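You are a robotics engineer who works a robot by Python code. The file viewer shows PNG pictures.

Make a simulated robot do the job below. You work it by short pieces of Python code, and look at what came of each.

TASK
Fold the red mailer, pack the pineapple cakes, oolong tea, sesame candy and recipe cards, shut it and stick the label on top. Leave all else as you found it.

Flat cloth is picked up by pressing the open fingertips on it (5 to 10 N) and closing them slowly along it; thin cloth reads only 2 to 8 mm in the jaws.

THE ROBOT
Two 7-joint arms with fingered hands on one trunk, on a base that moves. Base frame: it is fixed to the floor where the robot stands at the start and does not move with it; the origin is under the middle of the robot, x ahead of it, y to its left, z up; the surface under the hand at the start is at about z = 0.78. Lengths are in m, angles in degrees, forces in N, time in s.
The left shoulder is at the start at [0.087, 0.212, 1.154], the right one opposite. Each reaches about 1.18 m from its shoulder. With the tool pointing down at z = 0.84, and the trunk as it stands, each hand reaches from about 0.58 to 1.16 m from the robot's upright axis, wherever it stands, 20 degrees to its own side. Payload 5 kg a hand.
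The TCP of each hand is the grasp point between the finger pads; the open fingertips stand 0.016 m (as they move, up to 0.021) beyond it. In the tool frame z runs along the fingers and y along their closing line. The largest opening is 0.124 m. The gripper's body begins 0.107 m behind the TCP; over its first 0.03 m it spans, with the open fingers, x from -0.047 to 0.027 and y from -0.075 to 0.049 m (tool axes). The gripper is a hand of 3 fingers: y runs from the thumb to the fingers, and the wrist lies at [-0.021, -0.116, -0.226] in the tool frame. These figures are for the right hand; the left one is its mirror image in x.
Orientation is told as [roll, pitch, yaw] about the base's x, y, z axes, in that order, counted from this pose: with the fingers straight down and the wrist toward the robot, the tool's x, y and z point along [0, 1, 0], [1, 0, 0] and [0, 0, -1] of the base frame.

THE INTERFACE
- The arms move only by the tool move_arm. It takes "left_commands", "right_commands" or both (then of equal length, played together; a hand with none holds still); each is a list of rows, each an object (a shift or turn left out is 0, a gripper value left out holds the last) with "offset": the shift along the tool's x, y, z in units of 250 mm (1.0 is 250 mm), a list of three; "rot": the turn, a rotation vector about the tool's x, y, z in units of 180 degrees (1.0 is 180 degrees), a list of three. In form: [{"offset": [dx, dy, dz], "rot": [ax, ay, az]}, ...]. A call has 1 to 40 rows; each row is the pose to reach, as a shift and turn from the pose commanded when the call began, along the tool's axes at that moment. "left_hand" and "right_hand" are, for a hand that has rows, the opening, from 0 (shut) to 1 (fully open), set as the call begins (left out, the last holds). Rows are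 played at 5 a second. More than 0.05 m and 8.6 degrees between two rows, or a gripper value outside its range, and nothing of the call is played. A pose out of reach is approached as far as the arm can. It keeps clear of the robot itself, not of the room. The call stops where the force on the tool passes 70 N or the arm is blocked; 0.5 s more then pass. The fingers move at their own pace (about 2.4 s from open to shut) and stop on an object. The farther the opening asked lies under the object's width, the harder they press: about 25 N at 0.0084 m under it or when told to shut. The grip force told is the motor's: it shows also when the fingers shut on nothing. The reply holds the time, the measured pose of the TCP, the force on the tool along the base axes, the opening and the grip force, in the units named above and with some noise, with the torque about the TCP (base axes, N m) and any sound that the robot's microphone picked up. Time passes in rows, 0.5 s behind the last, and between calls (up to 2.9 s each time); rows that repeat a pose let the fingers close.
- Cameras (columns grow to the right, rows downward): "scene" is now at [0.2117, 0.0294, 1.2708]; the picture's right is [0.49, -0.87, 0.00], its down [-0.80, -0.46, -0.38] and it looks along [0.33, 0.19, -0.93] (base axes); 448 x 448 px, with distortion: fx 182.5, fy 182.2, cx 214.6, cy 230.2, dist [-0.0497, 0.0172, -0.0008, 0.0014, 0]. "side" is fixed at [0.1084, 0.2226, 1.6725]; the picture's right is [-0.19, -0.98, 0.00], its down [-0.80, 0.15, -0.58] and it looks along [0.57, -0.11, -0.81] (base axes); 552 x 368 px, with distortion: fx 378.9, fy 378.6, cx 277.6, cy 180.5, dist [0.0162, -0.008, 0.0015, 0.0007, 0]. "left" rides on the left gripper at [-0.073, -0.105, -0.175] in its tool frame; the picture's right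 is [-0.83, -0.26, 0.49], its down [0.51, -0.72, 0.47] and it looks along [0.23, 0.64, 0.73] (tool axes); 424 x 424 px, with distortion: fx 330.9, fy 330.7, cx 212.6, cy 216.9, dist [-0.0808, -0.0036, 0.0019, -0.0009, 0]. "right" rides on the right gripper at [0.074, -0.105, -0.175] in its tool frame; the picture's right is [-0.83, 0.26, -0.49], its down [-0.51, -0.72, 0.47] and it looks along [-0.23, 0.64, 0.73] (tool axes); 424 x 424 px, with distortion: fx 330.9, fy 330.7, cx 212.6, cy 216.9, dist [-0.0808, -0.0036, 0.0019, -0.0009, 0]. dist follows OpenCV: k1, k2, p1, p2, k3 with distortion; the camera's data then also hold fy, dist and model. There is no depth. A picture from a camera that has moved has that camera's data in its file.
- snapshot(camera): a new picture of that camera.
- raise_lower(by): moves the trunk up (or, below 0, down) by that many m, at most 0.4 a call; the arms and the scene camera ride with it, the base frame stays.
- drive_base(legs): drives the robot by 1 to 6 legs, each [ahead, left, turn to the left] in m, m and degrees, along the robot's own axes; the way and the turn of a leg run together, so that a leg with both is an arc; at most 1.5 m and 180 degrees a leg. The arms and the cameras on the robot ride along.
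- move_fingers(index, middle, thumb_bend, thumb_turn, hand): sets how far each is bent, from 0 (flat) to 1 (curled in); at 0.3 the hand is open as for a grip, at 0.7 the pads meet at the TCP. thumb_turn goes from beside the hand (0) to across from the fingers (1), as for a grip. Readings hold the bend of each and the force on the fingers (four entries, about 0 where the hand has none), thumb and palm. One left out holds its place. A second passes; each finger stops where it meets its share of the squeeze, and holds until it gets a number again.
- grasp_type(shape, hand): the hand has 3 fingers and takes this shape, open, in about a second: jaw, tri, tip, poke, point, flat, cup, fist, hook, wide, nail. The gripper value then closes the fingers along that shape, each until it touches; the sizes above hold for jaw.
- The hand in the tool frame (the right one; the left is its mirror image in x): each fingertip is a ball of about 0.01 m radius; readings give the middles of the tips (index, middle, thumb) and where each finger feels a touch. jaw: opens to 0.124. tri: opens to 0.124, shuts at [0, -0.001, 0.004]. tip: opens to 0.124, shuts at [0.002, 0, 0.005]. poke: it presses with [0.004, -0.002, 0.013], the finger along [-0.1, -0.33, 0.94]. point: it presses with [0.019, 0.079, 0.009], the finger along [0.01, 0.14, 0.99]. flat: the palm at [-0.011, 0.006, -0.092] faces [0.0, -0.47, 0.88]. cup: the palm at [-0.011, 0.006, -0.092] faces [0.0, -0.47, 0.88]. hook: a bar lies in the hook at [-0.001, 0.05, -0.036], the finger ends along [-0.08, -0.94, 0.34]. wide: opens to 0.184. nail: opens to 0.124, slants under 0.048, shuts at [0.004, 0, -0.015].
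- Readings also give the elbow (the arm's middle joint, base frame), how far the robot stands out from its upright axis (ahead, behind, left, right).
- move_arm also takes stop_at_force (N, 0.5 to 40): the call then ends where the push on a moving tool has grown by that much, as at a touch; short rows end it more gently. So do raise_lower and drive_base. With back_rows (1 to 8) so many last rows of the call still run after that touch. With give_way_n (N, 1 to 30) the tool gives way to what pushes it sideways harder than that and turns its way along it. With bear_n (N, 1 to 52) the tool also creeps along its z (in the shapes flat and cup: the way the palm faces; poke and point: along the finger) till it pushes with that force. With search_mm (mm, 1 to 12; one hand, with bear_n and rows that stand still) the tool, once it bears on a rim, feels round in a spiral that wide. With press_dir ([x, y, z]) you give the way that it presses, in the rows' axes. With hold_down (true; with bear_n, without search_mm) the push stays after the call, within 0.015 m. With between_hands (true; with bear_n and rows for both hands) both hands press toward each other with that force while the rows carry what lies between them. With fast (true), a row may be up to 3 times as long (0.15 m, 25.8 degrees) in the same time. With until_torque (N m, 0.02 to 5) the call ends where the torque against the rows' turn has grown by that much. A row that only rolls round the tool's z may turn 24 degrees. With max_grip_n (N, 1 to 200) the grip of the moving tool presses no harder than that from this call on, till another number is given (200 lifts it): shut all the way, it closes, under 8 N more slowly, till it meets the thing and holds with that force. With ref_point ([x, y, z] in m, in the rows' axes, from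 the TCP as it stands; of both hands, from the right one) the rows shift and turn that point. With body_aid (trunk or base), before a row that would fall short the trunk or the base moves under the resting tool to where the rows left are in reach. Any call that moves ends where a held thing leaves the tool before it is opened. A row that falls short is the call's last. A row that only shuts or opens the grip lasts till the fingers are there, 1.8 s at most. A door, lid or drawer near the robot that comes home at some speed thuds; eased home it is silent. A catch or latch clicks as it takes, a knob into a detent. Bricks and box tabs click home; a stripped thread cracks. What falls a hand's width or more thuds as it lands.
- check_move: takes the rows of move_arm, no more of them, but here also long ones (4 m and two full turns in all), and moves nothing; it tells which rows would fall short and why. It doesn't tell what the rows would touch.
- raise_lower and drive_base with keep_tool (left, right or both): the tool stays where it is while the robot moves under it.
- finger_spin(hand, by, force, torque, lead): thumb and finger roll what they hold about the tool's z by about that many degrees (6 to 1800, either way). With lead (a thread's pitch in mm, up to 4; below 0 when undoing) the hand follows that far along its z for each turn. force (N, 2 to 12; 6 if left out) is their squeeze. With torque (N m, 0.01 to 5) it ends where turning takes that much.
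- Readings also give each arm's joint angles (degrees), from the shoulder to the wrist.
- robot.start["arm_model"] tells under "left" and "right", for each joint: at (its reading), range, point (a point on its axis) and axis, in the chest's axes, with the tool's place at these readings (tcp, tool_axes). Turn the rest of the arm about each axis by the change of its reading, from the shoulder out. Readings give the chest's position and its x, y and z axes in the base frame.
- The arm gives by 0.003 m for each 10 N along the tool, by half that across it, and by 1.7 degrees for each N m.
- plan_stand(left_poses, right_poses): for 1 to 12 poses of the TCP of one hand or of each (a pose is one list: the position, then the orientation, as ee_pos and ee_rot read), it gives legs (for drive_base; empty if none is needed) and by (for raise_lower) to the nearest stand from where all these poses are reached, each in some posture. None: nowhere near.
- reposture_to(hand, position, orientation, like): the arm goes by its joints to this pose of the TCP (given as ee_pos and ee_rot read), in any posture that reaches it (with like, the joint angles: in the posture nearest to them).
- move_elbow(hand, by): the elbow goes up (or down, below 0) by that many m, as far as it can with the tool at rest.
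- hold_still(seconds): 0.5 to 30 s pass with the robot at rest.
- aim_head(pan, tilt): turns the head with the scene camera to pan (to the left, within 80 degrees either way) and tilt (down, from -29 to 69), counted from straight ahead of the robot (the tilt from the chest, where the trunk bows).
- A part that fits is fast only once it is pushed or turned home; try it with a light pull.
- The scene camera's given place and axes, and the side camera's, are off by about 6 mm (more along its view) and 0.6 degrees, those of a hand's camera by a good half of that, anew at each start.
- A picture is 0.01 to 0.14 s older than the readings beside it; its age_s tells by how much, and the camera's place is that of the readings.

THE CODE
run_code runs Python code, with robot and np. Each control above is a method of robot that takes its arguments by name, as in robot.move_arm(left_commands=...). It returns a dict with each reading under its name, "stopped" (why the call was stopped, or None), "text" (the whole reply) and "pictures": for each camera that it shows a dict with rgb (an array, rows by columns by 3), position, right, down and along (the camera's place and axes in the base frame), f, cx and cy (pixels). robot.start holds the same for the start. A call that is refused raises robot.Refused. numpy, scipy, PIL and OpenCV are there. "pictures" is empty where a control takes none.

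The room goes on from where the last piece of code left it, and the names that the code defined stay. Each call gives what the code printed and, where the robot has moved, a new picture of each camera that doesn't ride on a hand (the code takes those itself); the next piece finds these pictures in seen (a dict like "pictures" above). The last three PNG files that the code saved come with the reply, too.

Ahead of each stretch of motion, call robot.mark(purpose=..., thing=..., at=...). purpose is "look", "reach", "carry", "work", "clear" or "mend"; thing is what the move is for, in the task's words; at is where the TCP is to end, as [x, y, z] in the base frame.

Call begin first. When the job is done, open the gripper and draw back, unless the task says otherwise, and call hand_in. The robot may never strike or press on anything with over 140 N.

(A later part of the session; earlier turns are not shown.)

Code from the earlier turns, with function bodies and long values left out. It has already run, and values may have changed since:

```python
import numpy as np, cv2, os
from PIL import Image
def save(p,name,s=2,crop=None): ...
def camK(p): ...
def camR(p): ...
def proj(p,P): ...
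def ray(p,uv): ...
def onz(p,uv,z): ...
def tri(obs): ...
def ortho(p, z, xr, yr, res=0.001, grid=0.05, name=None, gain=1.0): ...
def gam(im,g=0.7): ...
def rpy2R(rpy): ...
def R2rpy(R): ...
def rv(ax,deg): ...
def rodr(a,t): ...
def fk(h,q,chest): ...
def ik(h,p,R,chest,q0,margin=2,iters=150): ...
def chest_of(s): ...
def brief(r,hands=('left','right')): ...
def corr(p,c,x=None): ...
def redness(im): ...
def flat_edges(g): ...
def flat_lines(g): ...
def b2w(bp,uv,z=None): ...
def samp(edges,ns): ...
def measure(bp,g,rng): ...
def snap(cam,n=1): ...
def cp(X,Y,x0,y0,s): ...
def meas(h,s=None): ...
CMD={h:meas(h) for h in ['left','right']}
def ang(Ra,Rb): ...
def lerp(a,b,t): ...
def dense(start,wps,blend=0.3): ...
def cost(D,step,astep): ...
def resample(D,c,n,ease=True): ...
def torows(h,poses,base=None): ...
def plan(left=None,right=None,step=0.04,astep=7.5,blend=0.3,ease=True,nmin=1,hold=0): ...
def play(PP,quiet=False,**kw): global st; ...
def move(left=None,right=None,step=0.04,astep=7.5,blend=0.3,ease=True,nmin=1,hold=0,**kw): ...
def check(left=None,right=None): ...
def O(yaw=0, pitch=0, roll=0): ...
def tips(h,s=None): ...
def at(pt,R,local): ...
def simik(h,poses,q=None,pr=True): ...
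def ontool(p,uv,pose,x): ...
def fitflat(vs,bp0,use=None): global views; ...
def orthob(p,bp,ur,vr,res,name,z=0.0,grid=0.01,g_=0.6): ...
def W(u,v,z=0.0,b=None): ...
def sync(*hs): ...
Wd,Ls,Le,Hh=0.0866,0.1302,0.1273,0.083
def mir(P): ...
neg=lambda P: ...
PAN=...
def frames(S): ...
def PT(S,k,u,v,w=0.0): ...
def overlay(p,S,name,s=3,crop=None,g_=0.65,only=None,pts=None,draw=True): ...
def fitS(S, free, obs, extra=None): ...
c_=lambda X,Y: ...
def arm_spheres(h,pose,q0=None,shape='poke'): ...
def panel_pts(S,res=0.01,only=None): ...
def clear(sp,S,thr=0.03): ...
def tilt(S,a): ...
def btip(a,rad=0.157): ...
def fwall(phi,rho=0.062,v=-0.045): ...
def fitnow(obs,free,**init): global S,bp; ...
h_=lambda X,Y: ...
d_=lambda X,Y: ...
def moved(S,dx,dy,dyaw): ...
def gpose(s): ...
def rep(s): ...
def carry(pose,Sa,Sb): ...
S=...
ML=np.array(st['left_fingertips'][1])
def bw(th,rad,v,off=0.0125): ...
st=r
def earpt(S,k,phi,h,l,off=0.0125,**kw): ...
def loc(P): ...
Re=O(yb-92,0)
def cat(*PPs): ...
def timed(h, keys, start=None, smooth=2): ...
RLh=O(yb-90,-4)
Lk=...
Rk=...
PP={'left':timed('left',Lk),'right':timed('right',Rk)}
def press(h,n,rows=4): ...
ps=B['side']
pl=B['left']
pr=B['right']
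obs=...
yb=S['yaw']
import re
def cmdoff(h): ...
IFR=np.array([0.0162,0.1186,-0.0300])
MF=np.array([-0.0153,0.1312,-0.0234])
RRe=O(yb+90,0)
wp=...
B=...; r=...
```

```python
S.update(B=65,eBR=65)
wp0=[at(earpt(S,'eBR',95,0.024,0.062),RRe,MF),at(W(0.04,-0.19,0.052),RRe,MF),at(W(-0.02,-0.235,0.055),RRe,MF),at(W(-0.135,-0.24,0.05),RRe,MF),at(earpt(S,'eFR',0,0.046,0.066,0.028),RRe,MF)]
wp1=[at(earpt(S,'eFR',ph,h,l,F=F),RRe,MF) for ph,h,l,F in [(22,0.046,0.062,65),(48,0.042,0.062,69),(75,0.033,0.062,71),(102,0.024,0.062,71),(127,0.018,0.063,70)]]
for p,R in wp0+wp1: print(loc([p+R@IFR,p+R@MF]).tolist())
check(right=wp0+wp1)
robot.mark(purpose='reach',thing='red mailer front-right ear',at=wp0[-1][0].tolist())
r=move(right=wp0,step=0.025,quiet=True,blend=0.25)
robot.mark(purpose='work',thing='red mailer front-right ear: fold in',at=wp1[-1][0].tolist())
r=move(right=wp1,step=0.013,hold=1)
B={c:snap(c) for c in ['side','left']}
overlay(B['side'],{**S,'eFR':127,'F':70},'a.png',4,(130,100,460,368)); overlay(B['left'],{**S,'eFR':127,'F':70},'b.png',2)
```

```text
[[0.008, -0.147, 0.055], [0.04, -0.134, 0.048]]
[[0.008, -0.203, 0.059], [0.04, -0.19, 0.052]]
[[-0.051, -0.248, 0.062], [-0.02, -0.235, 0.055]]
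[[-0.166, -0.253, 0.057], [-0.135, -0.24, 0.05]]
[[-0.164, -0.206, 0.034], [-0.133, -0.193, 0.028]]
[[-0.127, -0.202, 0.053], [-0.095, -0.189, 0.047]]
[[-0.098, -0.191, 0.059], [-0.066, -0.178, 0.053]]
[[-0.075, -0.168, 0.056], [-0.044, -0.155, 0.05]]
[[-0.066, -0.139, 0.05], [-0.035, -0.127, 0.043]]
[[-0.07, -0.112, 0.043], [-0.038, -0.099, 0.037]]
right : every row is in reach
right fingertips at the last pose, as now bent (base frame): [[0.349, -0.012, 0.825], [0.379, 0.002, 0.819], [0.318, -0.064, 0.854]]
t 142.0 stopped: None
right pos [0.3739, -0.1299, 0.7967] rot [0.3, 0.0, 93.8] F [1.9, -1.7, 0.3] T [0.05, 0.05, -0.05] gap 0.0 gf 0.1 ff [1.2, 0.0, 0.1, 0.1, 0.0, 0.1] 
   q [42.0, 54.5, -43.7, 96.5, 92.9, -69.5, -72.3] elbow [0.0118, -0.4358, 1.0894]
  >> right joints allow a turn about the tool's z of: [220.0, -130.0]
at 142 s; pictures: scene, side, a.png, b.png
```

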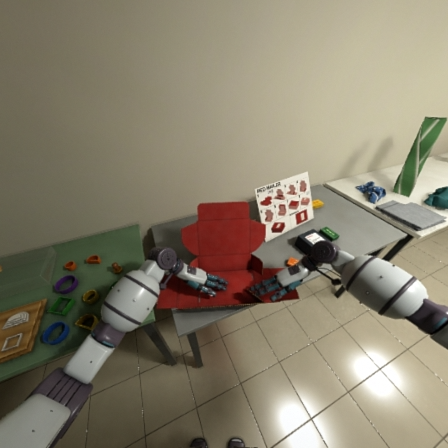

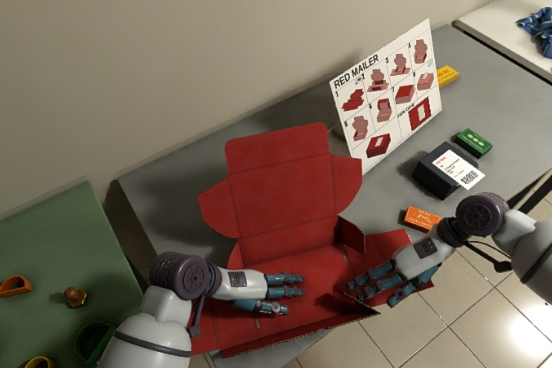

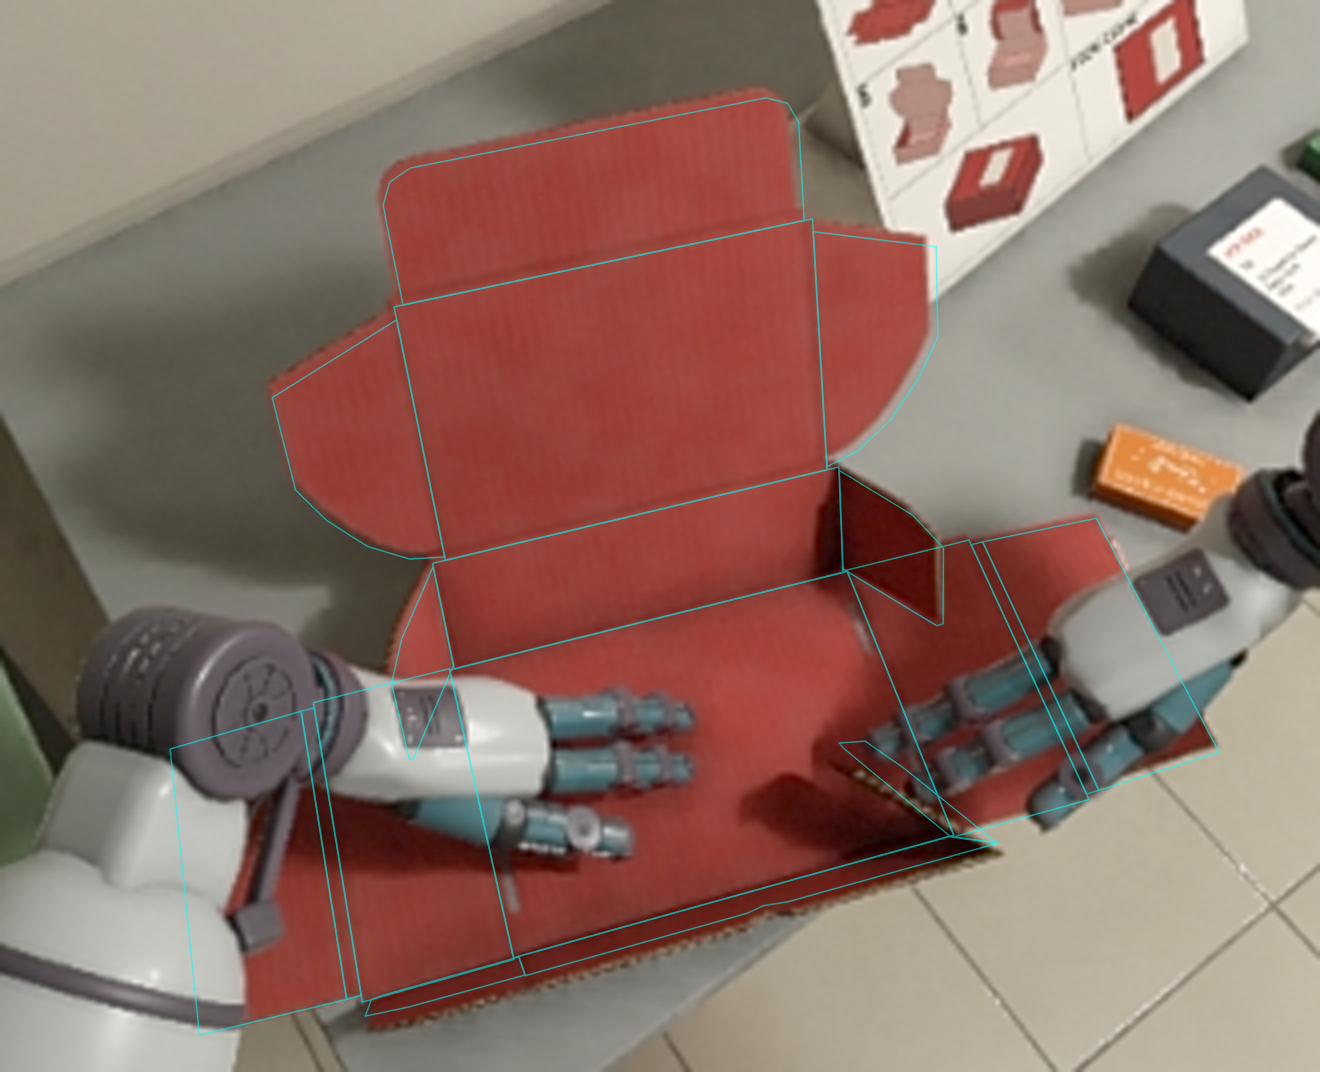

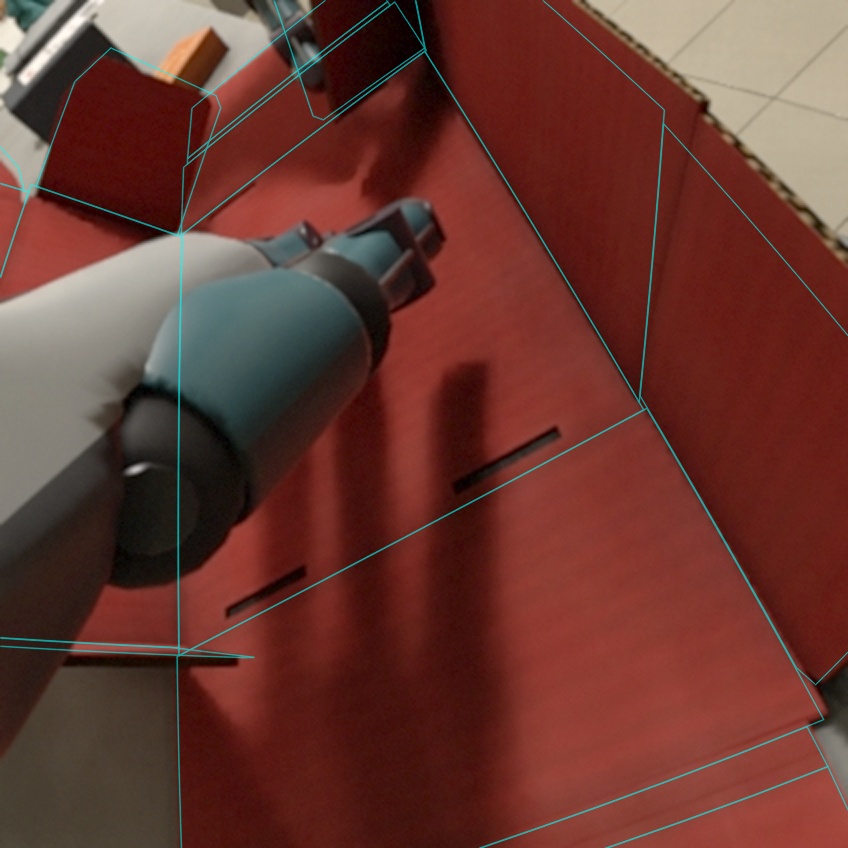

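```python
S.update(B=62,F=65,eFR=65)
def sidept(S,n,a,u,rad=0.058,off=0.0125):
    sv=1 if n=='L' else -1
    return PT({**S,'S'+n:a[0],'T'+n:a[1],'I'+n:a[2]},'I'+n,u,sv*(0.2225+rad),-off)
Rs=O(yb+90,8)
wp0=[at(earpt(S,'eFR',95,0.026,0.062,F=66),RRe,MF),at(W(-0.048,-0.19,0.055),RRe,MF),at(W(-0.047,-0.325,0.03),Rs,MF),at(W(-0.047,-0.328,-0.026),Rs,MF),at(W(-0.047,-0.283,-0.027),Rs,MF)]
wp1=[at(W(-0.046,-0.281,-0.002),Rs,MF)]+[at(sidept(S,'R',a,u),Rs,MF) for a,u in [((12,3,3),-0.04),((30,5,4),-0.02),((50,6,5),0.0),((70,7,6),0.005),((85,12,9),0.005),((91,25,15),0.005)]]
for p,R in wp0+wp1: print(loc([p+R@IFR,p+R@MF]).tolist())
check(right=wp0+wp1)
robot.mark(purpose='reach',thing='red mailer right wall',at=wp0[-1][0].tolist())
r=move(right=wp0,step=0.02,blend=0.2)
robot.mark(purpose='work',thing='red mailer right wall: fold up',at=wp1[-1][0].tolist())
r=move(right=wp1,step=0.015,hold=2)
print(r['left_ft_force'],r['left_finger forces'],loc(tips('left')))
B={c:snap(c) for c in ['side','left','right']}
St={**S,'SR':91,'TR':25,'IR':15,'eFR':92,'eBR':92}
overlay(B['side'],St,'a.png',4,(130,100,460,368)); overlay(B['left'],St,'b.png',2); overlay(B['right'],St,'c.png',2)
```

```text
[[-0.071, -0.147, 0.056], [-0.04, -0.134, 0.049]]
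[[-0.079, -0.203, 0.062], [-0.048, -0.19, 0.055]]
[[-0.079, -0.338, 0.035], [-0.047, -0.325, 0.03]]
[[-0.079, -0.341, -0.021], [-0.047, -0.328, -0.026]]
[[-0.079, -0.296, -0.022], [-0.047, -0.283, -0.027]]
[[-0.078, -0.294, 0.003], [-0.046, -0.281, -0.002]]
[[-0.072, -0.293, 0.03], [-0.04, -0.279, 0.026]]
[[-0.052, -0.276, 0.078], [-0.02, -0.263, 0.074]]
[[-0.032, -0.241, 0.121], [0.0, -0.228, 0.116]]
[[-0.027, -0.194, 0.148], [0.005, -0.18, 0.143]]
[[-0.027, -0.146, 0.156], [0.005, -0.133, 0.151]]
[[-0.027, -0.11, 0.148], [0.005, -0.097, 0.143]]
right : every row is in reach
right fingertips at the last pose, as now bent (base frame): [[0.393, -0.006, 0.93], [0.423, 0.008, 0.924], [0.362, -0.062, 0.951]]
t 146.2 stopped: None
right pos [0.3761, -0.3098, 0.7158] rot [0.0, -7.5, 93.7] F [-0.3, -0.2, -0.2] T [0.0, 0.02, -0.03] gap 0.1191 gf 0.0 ff [0.1, 0.4, 0.0, 0.0, 0.0, 0.1] 
   q [38.2, 54.4, -37.7, 68.3, 107.8, -77.5, -104.6] elbow [-0.005, -0.4336, 1.0852]
  >> right joints allow a turn about the tool's z of: [70.0, -90.0]
t 151.4 stopped: None
right pos [0.4167, -0.1189, 0.8848] rot [0.0, -8.0, 93.7] F [0.4, -2.4, 1.6] T [0.17, 0.02, -0.05] gap 0.1191 gf 0.1 ff [0.1, 1.6, 0.1, 0.1, 0.0, 0.0] 
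   q [47.8, 53.8, -40.3, 94.0, 102.7, -74.6, -73.0] elbow [0.0392, -0.4326, 1.1031]
  >> right joints allow a turn about the tool's z of: [160.0, -120.0]
[-0.8, 0.3, 15.3] [0.0, 13.7, 0.1, 0.1, 0.0, 0.0] [[-0.013  0.014  0.013]
 [ 0.018  0.004  0.008]
 [-0.051  0.062  0.041]]
at 151 s; pictures: scene, side, a.png, b.png, c.png
```

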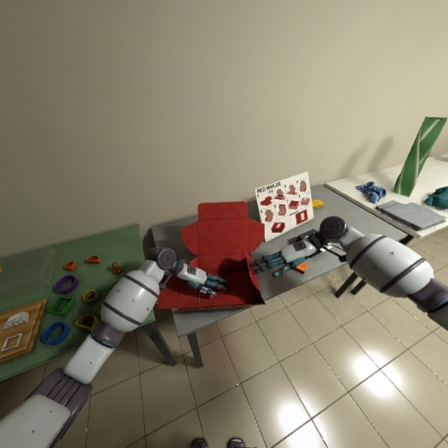

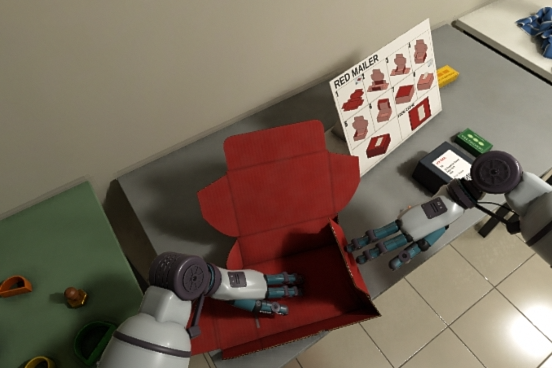

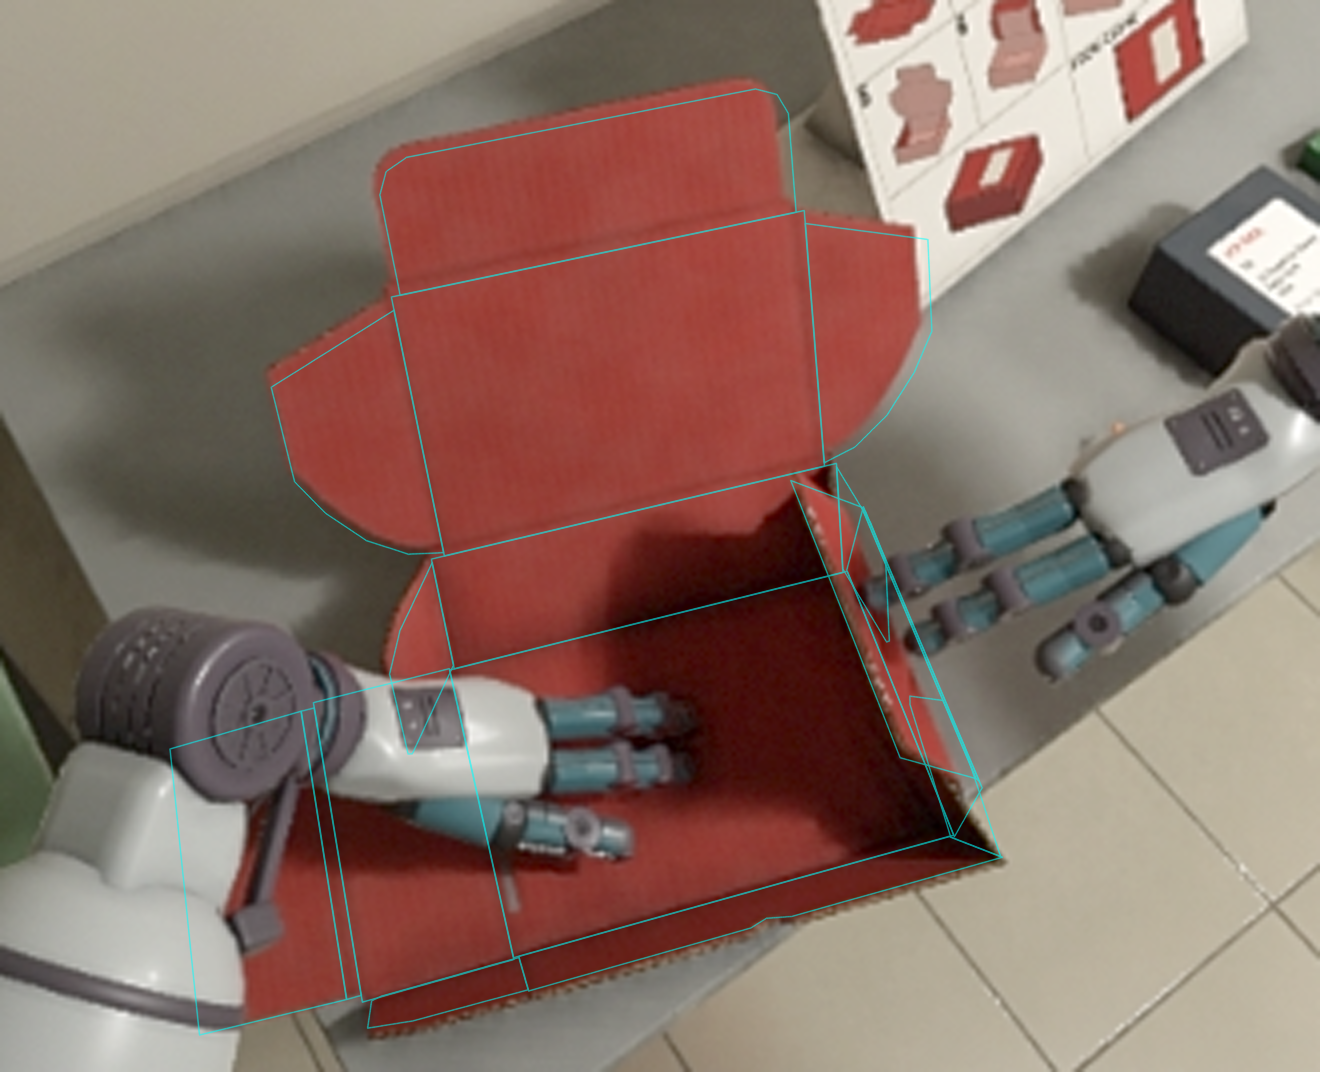

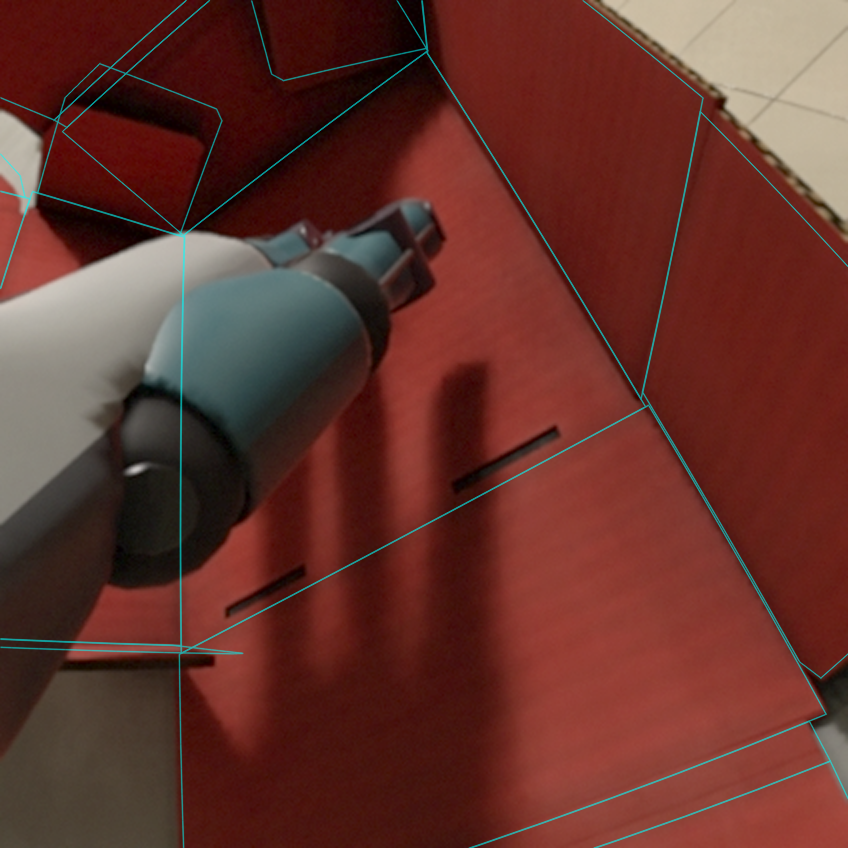

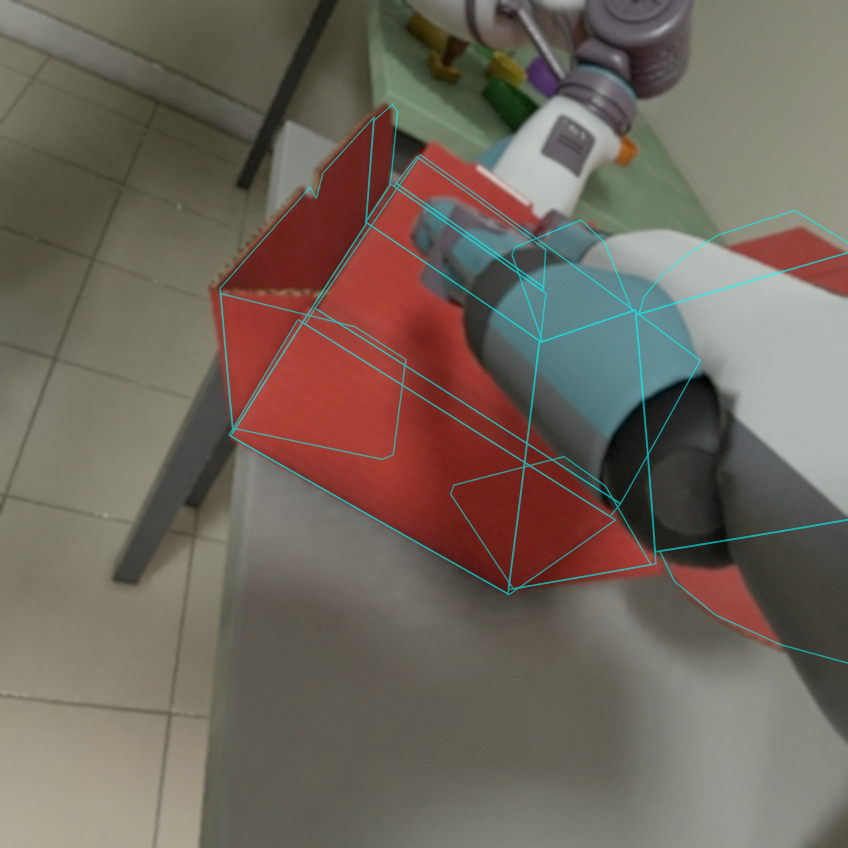

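```python
import inspect
import dis
ps=snap('side'); pc=snap('scene'); pr=snap('right'); pl=snap('left')
S2=dict(S); S2.update(SR=97,TR=18,IR=10,eFR=108,eBR=112,B=57,F=61)
overlay(ps,S2,'a.png',s=4,crop=(130,100,460,368))
save(pr,'b.png',s=2)
save(pl,'c.png',s=2)
for k,v in frames(S2).items(): print(k, v if not hasattr(v,'__len__') else [np.round(x,3).tolist() if isinstance(x,np.ndarray) else x for x in v])
```

```text
base [[[0.998, -0.064, 0.0], [0.064, 0.998, 0.0], [0.0, 0.0, 1.0]], [0.412, 0.104, 0.782]]
F [[[0.484, -0.064, 0.873], [0.031, 0.998, 0.056], [-0.875, 0.0, 0.485]], [0.368, 0.101, 0.707]]
B [[[0.544, -0.064, -0.837], [0.035, 0.998, -0.053], [0.839, 0.0, 0.545]], [0.452, 0.106, 0.71]]
eFL [[[0.484, -0.064, 0.873], [0.031, 0.998, 0.056], [-0.875, 0.0, 0.485]], [0.368, 0.101, 0.707]]
eFR [[[0.484, -0.81, -0.33], [0.031, -0.361, 0.932], [-0.875, -0.461, -0.15]], [0.273, -0.072, 0.648]]
eBL [[[0.544, -0.778, -0.315], [0.035, 0.396, -0.917], [0.839, 0.488, 0.242]], [0.543, 0.183, 0.648]]
eBR [[[0.544, 0.8, 0.254], [0.035, -0.324, 0.945], [0.839, -0.505, -0.204]], [0.562, -0.062, 0.646]]
Ld [[[0.577, -0.064, -0.814], [0.037, 0.998, -0.052], [0.816, 0.0, 0.578]], [0.446, 0.106, 0.714]]
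WL [[[0.577, -0.154, -0.802], [0.037, 0.986, -0.163], [0.816, 0.065, 0.574]], [0.457, 0.107, 0.706]]
WR [[[0.577, -0.064, -0.814], [0.037, 0.998, -0.052], [0.816, 0.0, 0.578]], [0.446, 0.106, 0.714]]
Tk [[[0.57, -0.064, -0.819], [0.036, 0.998, -0.052], [0.821, 0.0, 0.571]], [0.448, 0.106, 0.712]]
SL [[[0.998, -0.064, 0.0], [0.064, 0.998, 0.0], [0.0, 0.0, 1.0]], [0.412, 0.104, 0.782]]
TL [[[0.998, -0.064, 0.0], [0.064, 0.998, 0.0], [0.0, 0.0, 1.0]], [0.412, 0.104, 0.782]]
IL [[[0.998, -0.064, 0.0], [0.064, 0.998, 0.0], [0.0, 0.0, 1.0]], [0.412, 0.104, 0.782]]
SR [[[0.998, 0.008, -0.063], [0.064, -0.122, 0.991], [0.0, -0.993, -0.122]], [0.422, -0.042, 0.653]]
TR [[[0.998, 0.027, -0.058], [0.064, -0.422, 0.904], [0.0, -0.906, -0.423]], [0.426, -0.107, 0.672]]
IR [[[0.998, 0.037, -0.052], [0.064, -0.572, 0.817], [0.0, -0.819, -0.574]], [0.428, -0.14, 0.691]]
at 151 s; pictures: a.png, b.png, c.png
```

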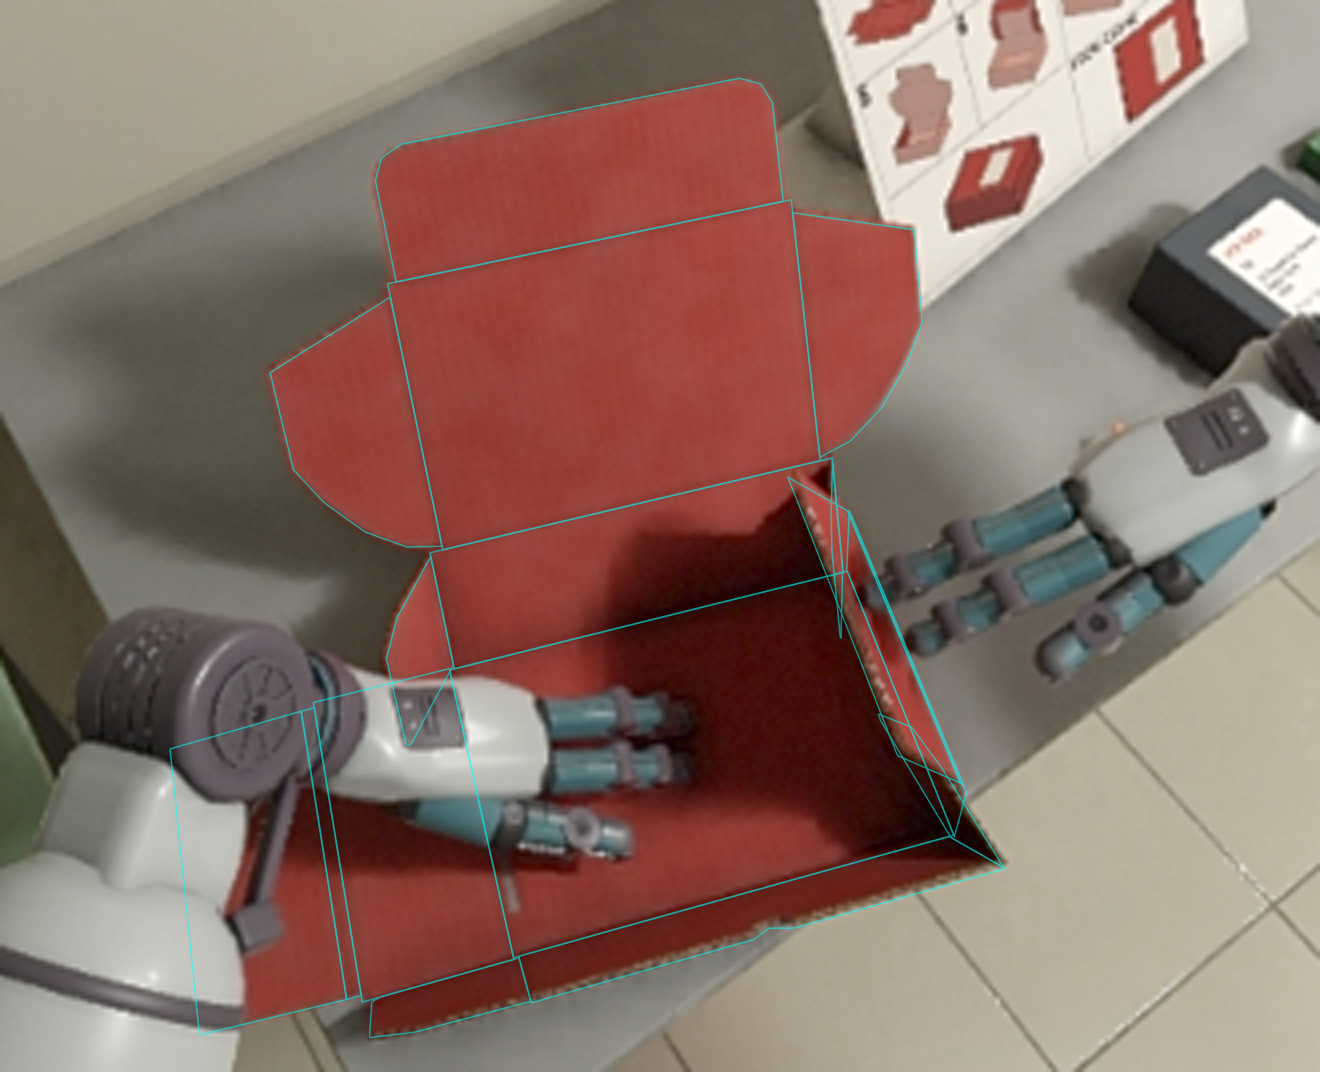

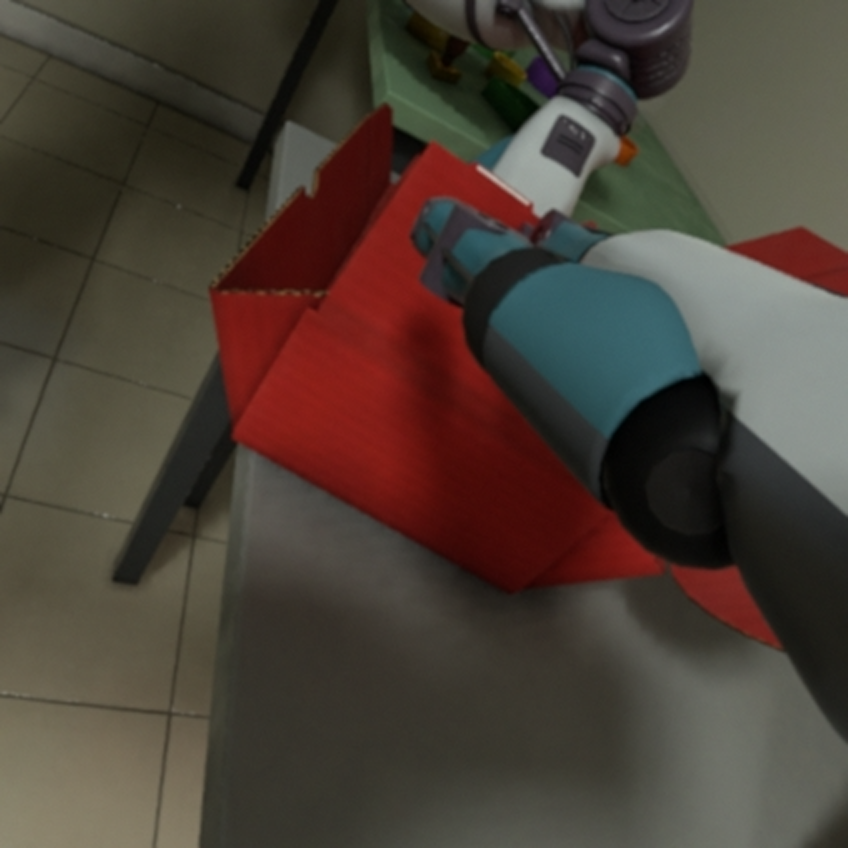

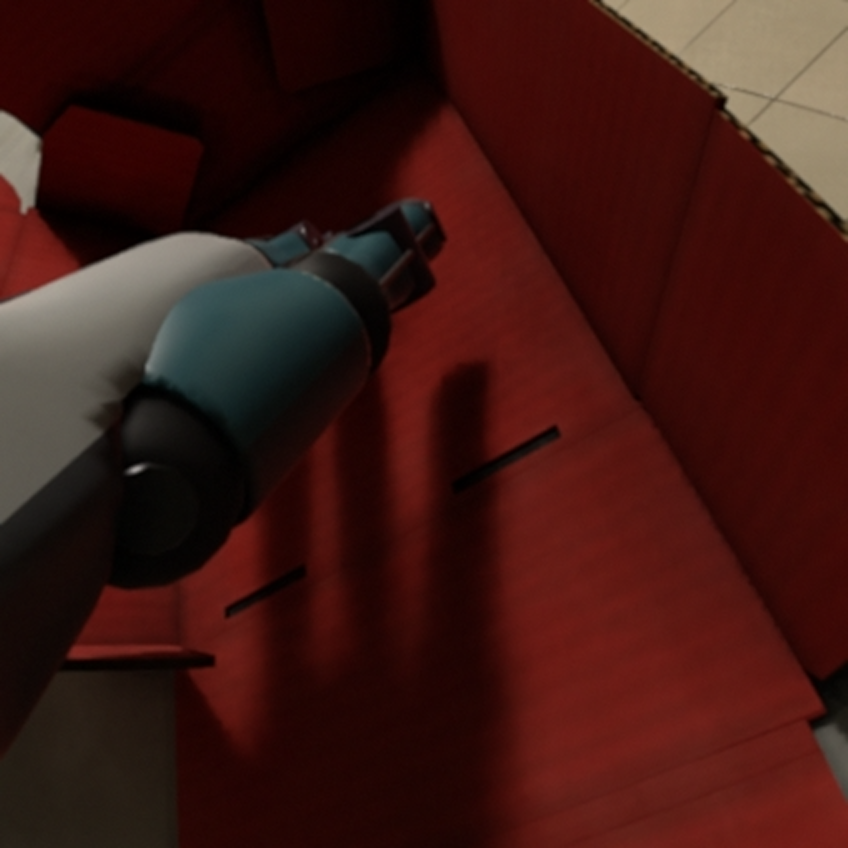

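```python
import types
g=globals()
print([k for k,v in g.items() if isinstance(v,types.FunctionType)])
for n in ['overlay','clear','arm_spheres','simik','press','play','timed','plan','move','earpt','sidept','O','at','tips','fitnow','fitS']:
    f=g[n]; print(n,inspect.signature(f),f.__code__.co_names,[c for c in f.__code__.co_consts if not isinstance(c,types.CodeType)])
print([k for k,v in g.items() if isinstance(v,dict) and not k.startswith('_')])
```

```text
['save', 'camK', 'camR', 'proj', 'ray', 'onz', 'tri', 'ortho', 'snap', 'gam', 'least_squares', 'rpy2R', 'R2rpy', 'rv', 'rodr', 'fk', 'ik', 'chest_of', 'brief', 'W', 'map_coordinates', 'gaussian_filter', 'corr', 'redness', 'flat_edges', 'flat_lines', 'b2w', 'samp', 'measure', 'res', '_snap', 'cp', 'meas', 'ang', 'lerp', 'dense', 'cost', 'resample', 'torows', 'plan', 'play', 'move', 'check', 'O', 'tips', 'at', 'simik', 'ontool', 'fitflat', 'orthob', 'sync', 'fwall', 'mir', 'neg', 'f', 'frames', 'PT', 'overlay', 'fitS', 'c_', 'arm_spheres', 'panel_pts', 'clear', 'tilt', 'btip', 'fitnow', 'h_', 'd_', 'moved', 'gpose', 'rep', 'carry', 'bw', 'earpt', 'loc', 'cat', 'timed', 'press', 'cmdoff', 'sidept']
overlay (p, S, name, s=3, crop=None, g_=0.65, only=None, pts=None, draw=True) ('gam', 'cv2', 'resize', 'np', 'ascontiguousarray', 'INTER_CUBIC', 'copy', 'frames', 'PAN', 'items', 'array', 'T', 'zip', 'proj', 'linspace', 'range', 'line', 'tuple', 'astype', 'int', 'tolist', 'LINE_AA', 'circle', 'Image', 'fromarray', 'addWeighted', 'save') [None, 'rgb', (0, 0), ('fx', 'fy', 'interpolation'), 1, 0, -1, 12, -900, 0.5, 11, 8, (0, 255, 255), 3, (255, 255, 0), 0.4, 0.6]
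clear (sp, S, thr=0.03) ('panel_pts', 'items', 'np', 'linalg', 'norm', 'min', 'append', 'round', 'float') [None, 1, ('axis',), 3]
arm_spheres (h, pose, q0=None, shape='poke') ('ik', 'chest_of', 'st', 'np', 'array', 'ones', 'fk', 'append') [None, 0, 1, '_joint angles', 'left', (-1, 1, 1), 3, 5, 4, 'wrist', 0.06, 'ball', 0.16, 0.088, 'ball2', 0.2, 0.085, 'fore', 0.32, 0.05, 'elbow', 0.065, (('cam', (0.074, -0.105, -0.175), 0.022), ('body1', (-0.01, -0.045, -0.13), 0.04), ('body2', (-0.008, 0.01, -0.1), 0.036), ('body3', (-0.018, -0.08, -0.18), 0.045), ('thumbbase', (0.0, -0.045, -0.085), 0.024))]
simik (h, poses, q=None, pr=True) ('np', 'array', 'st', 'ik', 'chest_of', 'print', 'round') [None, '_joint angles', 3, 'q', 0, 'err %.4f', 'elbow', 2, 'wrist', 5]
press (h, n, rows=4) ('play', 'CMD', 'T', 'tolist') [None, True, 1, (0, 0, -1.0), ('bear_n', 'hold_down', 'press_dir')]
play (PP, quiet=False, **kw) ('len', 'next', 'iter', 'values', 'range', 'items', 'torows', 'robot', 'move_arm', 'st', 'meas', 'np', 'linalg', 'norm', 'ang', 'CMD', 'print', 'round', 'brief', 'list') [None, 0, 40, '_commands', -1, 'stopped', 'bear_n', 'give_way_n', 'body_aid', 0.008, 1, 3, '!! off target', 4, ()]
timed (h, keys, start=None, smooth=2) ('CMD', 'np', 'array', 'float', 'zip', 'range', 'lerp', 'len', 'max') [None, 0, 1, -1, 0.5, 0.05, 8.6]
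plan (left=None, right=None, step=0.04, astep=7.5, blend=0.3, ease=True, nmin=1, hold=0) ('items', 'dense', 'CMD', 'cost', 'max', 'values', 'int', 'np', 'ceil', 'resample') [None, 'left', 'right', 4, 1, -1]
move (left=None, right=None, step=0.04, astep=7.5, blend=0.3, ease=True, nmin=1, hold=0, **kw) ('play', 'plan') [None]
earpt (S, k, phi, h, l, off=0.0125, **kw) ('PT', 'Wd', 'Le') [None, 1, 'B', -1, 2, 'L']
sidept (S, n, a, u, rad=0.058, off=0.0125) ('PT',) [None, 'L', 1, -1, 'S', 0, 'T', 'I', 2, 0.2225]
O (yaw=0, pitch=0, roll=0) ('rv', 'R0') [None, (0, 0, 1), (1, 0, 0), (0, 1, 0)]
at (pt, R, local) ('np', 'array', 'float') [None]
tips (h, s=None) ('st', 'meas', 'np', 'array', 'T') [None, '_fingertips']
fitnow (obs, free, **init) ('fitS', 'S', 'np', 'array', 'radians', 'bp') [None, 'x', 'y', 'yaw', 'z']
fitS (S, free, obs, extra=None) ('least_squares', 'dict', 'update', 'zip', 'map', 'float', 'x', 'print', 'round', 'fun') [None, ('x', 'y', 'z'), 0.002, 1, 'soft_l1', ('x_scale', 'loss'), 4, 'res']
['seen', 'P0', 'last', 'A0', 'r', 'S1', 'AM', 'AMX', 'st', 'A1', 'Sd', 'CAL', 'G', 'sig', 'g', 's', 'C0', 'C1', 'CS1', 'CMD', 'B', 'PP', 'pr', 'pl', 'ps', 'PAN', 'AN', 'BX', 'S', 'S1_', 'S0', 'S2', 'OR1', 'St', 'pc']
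at 151 s; pictures: none, as the robot has not moved
```

```python
for k,v in PAN.items(): print(k,np.round(np.array(v),4).tolist())
print(Wd,Le)
im=gam(pl['rgb'],0.5) if True else None
from PIL import Image
import cv2
Image.fromarray(cv2.resize(np.ascontiguousarray(gam(pl['rgb'],0.45)[0:160,0:280]),(0,0),fx=5,fy=5,interpolation=cv2.INTER_CUBIC)).save('a.png')
overlay(pr,S2,'b.png',s=3,crop=(80,30,424,330))
overlay(pc,S2,'c.png',s=4,crop=(100,100,380,380))
print(arm_spheres('left',CMD['left']))
```

```text
Traceback (most recent call last):
  File "code58", line 2, in <module>
    for k,v in PAN.items(): print(k,np.round(np.array(v),4).tolist())
                                             ~~~~~~~~^^^
ValueError: setting an array element with a sequence. The requested array has an inhomogeneous shape after 1 dimensions. The detected shape was (4,) + inhomogeneous part.
at 151 s; pictures: none, as the robot has not moved
```

```python
for k,v in PAN.items(): print(k,v)
print(Wd,Le)
from PIL import Image
import cv2
Image.fromarray(cv2.resize(np.ascontiguousarray(gam(pl['rgb'],0.45)[0:160,0:280]),(0,0),fx=5,fy=5,interpolation=cv2.INTER_CUBIC)).save('a.png')
overlay(pr,S2,'b.png',s=3,crop=(80,30,424,330))
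overlay(pc,S2,'c.png',s=4,crop=(100,100,380,380))
print(arm_spheres('left',CMD['left']))
```

```text
base (None, None, None, [(-0.0866, -0.1302), (0.0866, -0.1302), (0.0866, 0.1302), (-0.0866, 0.1302)])
F ('base', (-0.0866, 0), (0, 1, 0), [(-0.0866, 0.1273), (-0.1696, 0.1273), (-0.1696, 0.011), (-0.1586, 0), (-0.1696, -0.011), (-0.1696, -0.1273), (-0.0866, -0.1273)])
B ('base', (0.0866, 0), (0, -1, 0), [(0.0866, -0.1273), (0.1696, -0.1273), (0.1696, 0.1273), (0.0866, 0.1273)])
eFL ('F', (0, 0.1273), (1, 0, 0), [(-0.167, 0.1273), (-0.1635, 0.186), (-0.152, 0.209), (-0.094, 0.209), (-0.0895, 0.204), (-0.0895, 0.1273)])
eFR ('F', (0, -0.1273), (-1, 0, 0), [(-0.0895, -0.1273), (-0.0895, -0.204), (-0.094, -0.209), (-0.152, -0.209), (-0.1635, -0.186), (-0.167, -0.1273)])
eBL ('B', (0, 0.1273), (1, 0, 0), [(0.0895, 0.1273), (0.0895, 0.204), (0.094, 0.209), (0.152, 0.209), (0.1635, 0.186), (0.167, 0.1273)])
eBR ('B', (0, -0.1273), (-1, 0, 0), [(0.167, -0.1273), (0.1635, -0.186), (0.152, -0.209), (0.094, -0.209), (0.0895, -0.204), (0.0895, -0.1273)])
Ld ('B', (0.1696, 0), (0, -1, 0), [(0.1696, -0.1195), (0.339, -0.1195), (0.339, 0.1195), (0.1696, 0.1195)])
WL ('Ld', (0, 0.1195), (1, 0, 0), [(0.172, 0.1195), (0.178, 0.14), (0.195, 0.162), (0.22, 0.181), (0.245, 0.1935), (0.305, 0.1935), (0.331, 0.1195)])
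WR ('Ld', (0, -0.1195), (-1, 0, 0), [(0.331, -0.1195), (0.305, -0.1935), (0.245, -0.1935), (0.22, -0.181), (0.195, -0.162), (0.178, -0.14), (0.172, -0.1195)])
Tk ('Ld', (0.339, 0), (0, -1, 0), [(0.339, -0.1146), (0.398, -0.1146), (0.41, -0.109), (0.4155, -0.097), (0.4155, 0.097), (0.41, 0.109), (0.398, 0.1146), (0.339, 0.1146)])
SL ('base', (0, 0.1302), (1, 0, 0), [(0.0875, 0.1302), (0.0875, 0.2145), (-0.0875, 0.2145), (-0.0875, 0.1302)])
TL ('SL', (0, 0.2145), (1, 0, 0), [(0.084, 0.2145), (0.084, 0.2225), (-0.084, 0.2225), (-0.084, 0.2145)])
IL ('TL', (0, 0.2225), (1, 0, 0), [(0.084, 0.2225), (0.081, 0.3015), (-0.081, 0.3015), (-0.084, 0.2225)])
SR ('base', (0, -0.1302), (-1, 0, 0), [(-0.0875, -0.1302), (-0.0875, -0.2145), (0.0875, -0.2145), (0.0875, -0.1302)])
TR ('SR', (0, -0.2145), (-1, 0, 0), [(-0.084, -0.2145), (-0.084, -0.2225), (0.084, -0.2225), (0.084, -0.2145)])
IR ('TR', (0, -0.2225), (-1, 0, 0), [(-0.084, -0.2225), (-0.081, -0.3015), (0.081, -0.3015), (0.084, -0.2225)])
0.0866 0.1273
([('wrist', array([0.40781254, 0.34937034, 0.99793998]), 0.06), ('ball', array([0.26994397, 0.42233032, 0.96226566]), 0.088), ('ball2', array([0.23547683, 0.44057032, 0.95334708]), 0.085), ('fore', array([0.1320754 , 0.49529031, 0.92659133]), 0.05), ('elbow', array([0.01280621, 0.53836697, 0.9299435 ]), 0.065), ('cam', array([0.31448611, 0.33027714, 0.94589511]), 0.022), ('body1', array([0.40469071, 0.28084605, 0.90006175]), 0.04), ('body2', array([0.40871397, 0.22694146, 0.86832678]), 0.036), ('body3', array([0.40854657, 0.31484459, 0.95123041]), 0.045), ('thumbbase', array([0.39514485, 0.28126776, 0.8549652 ]), 0.024)], array([ 33.01240735,  23.61645323, -26.74557872,  97.78857121,
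        58.00610796, -81.99751798, -55.08166846]), np.float64(0.0001113162321079742))
at 151 s; pictures: a.png, b.png, c.png
```

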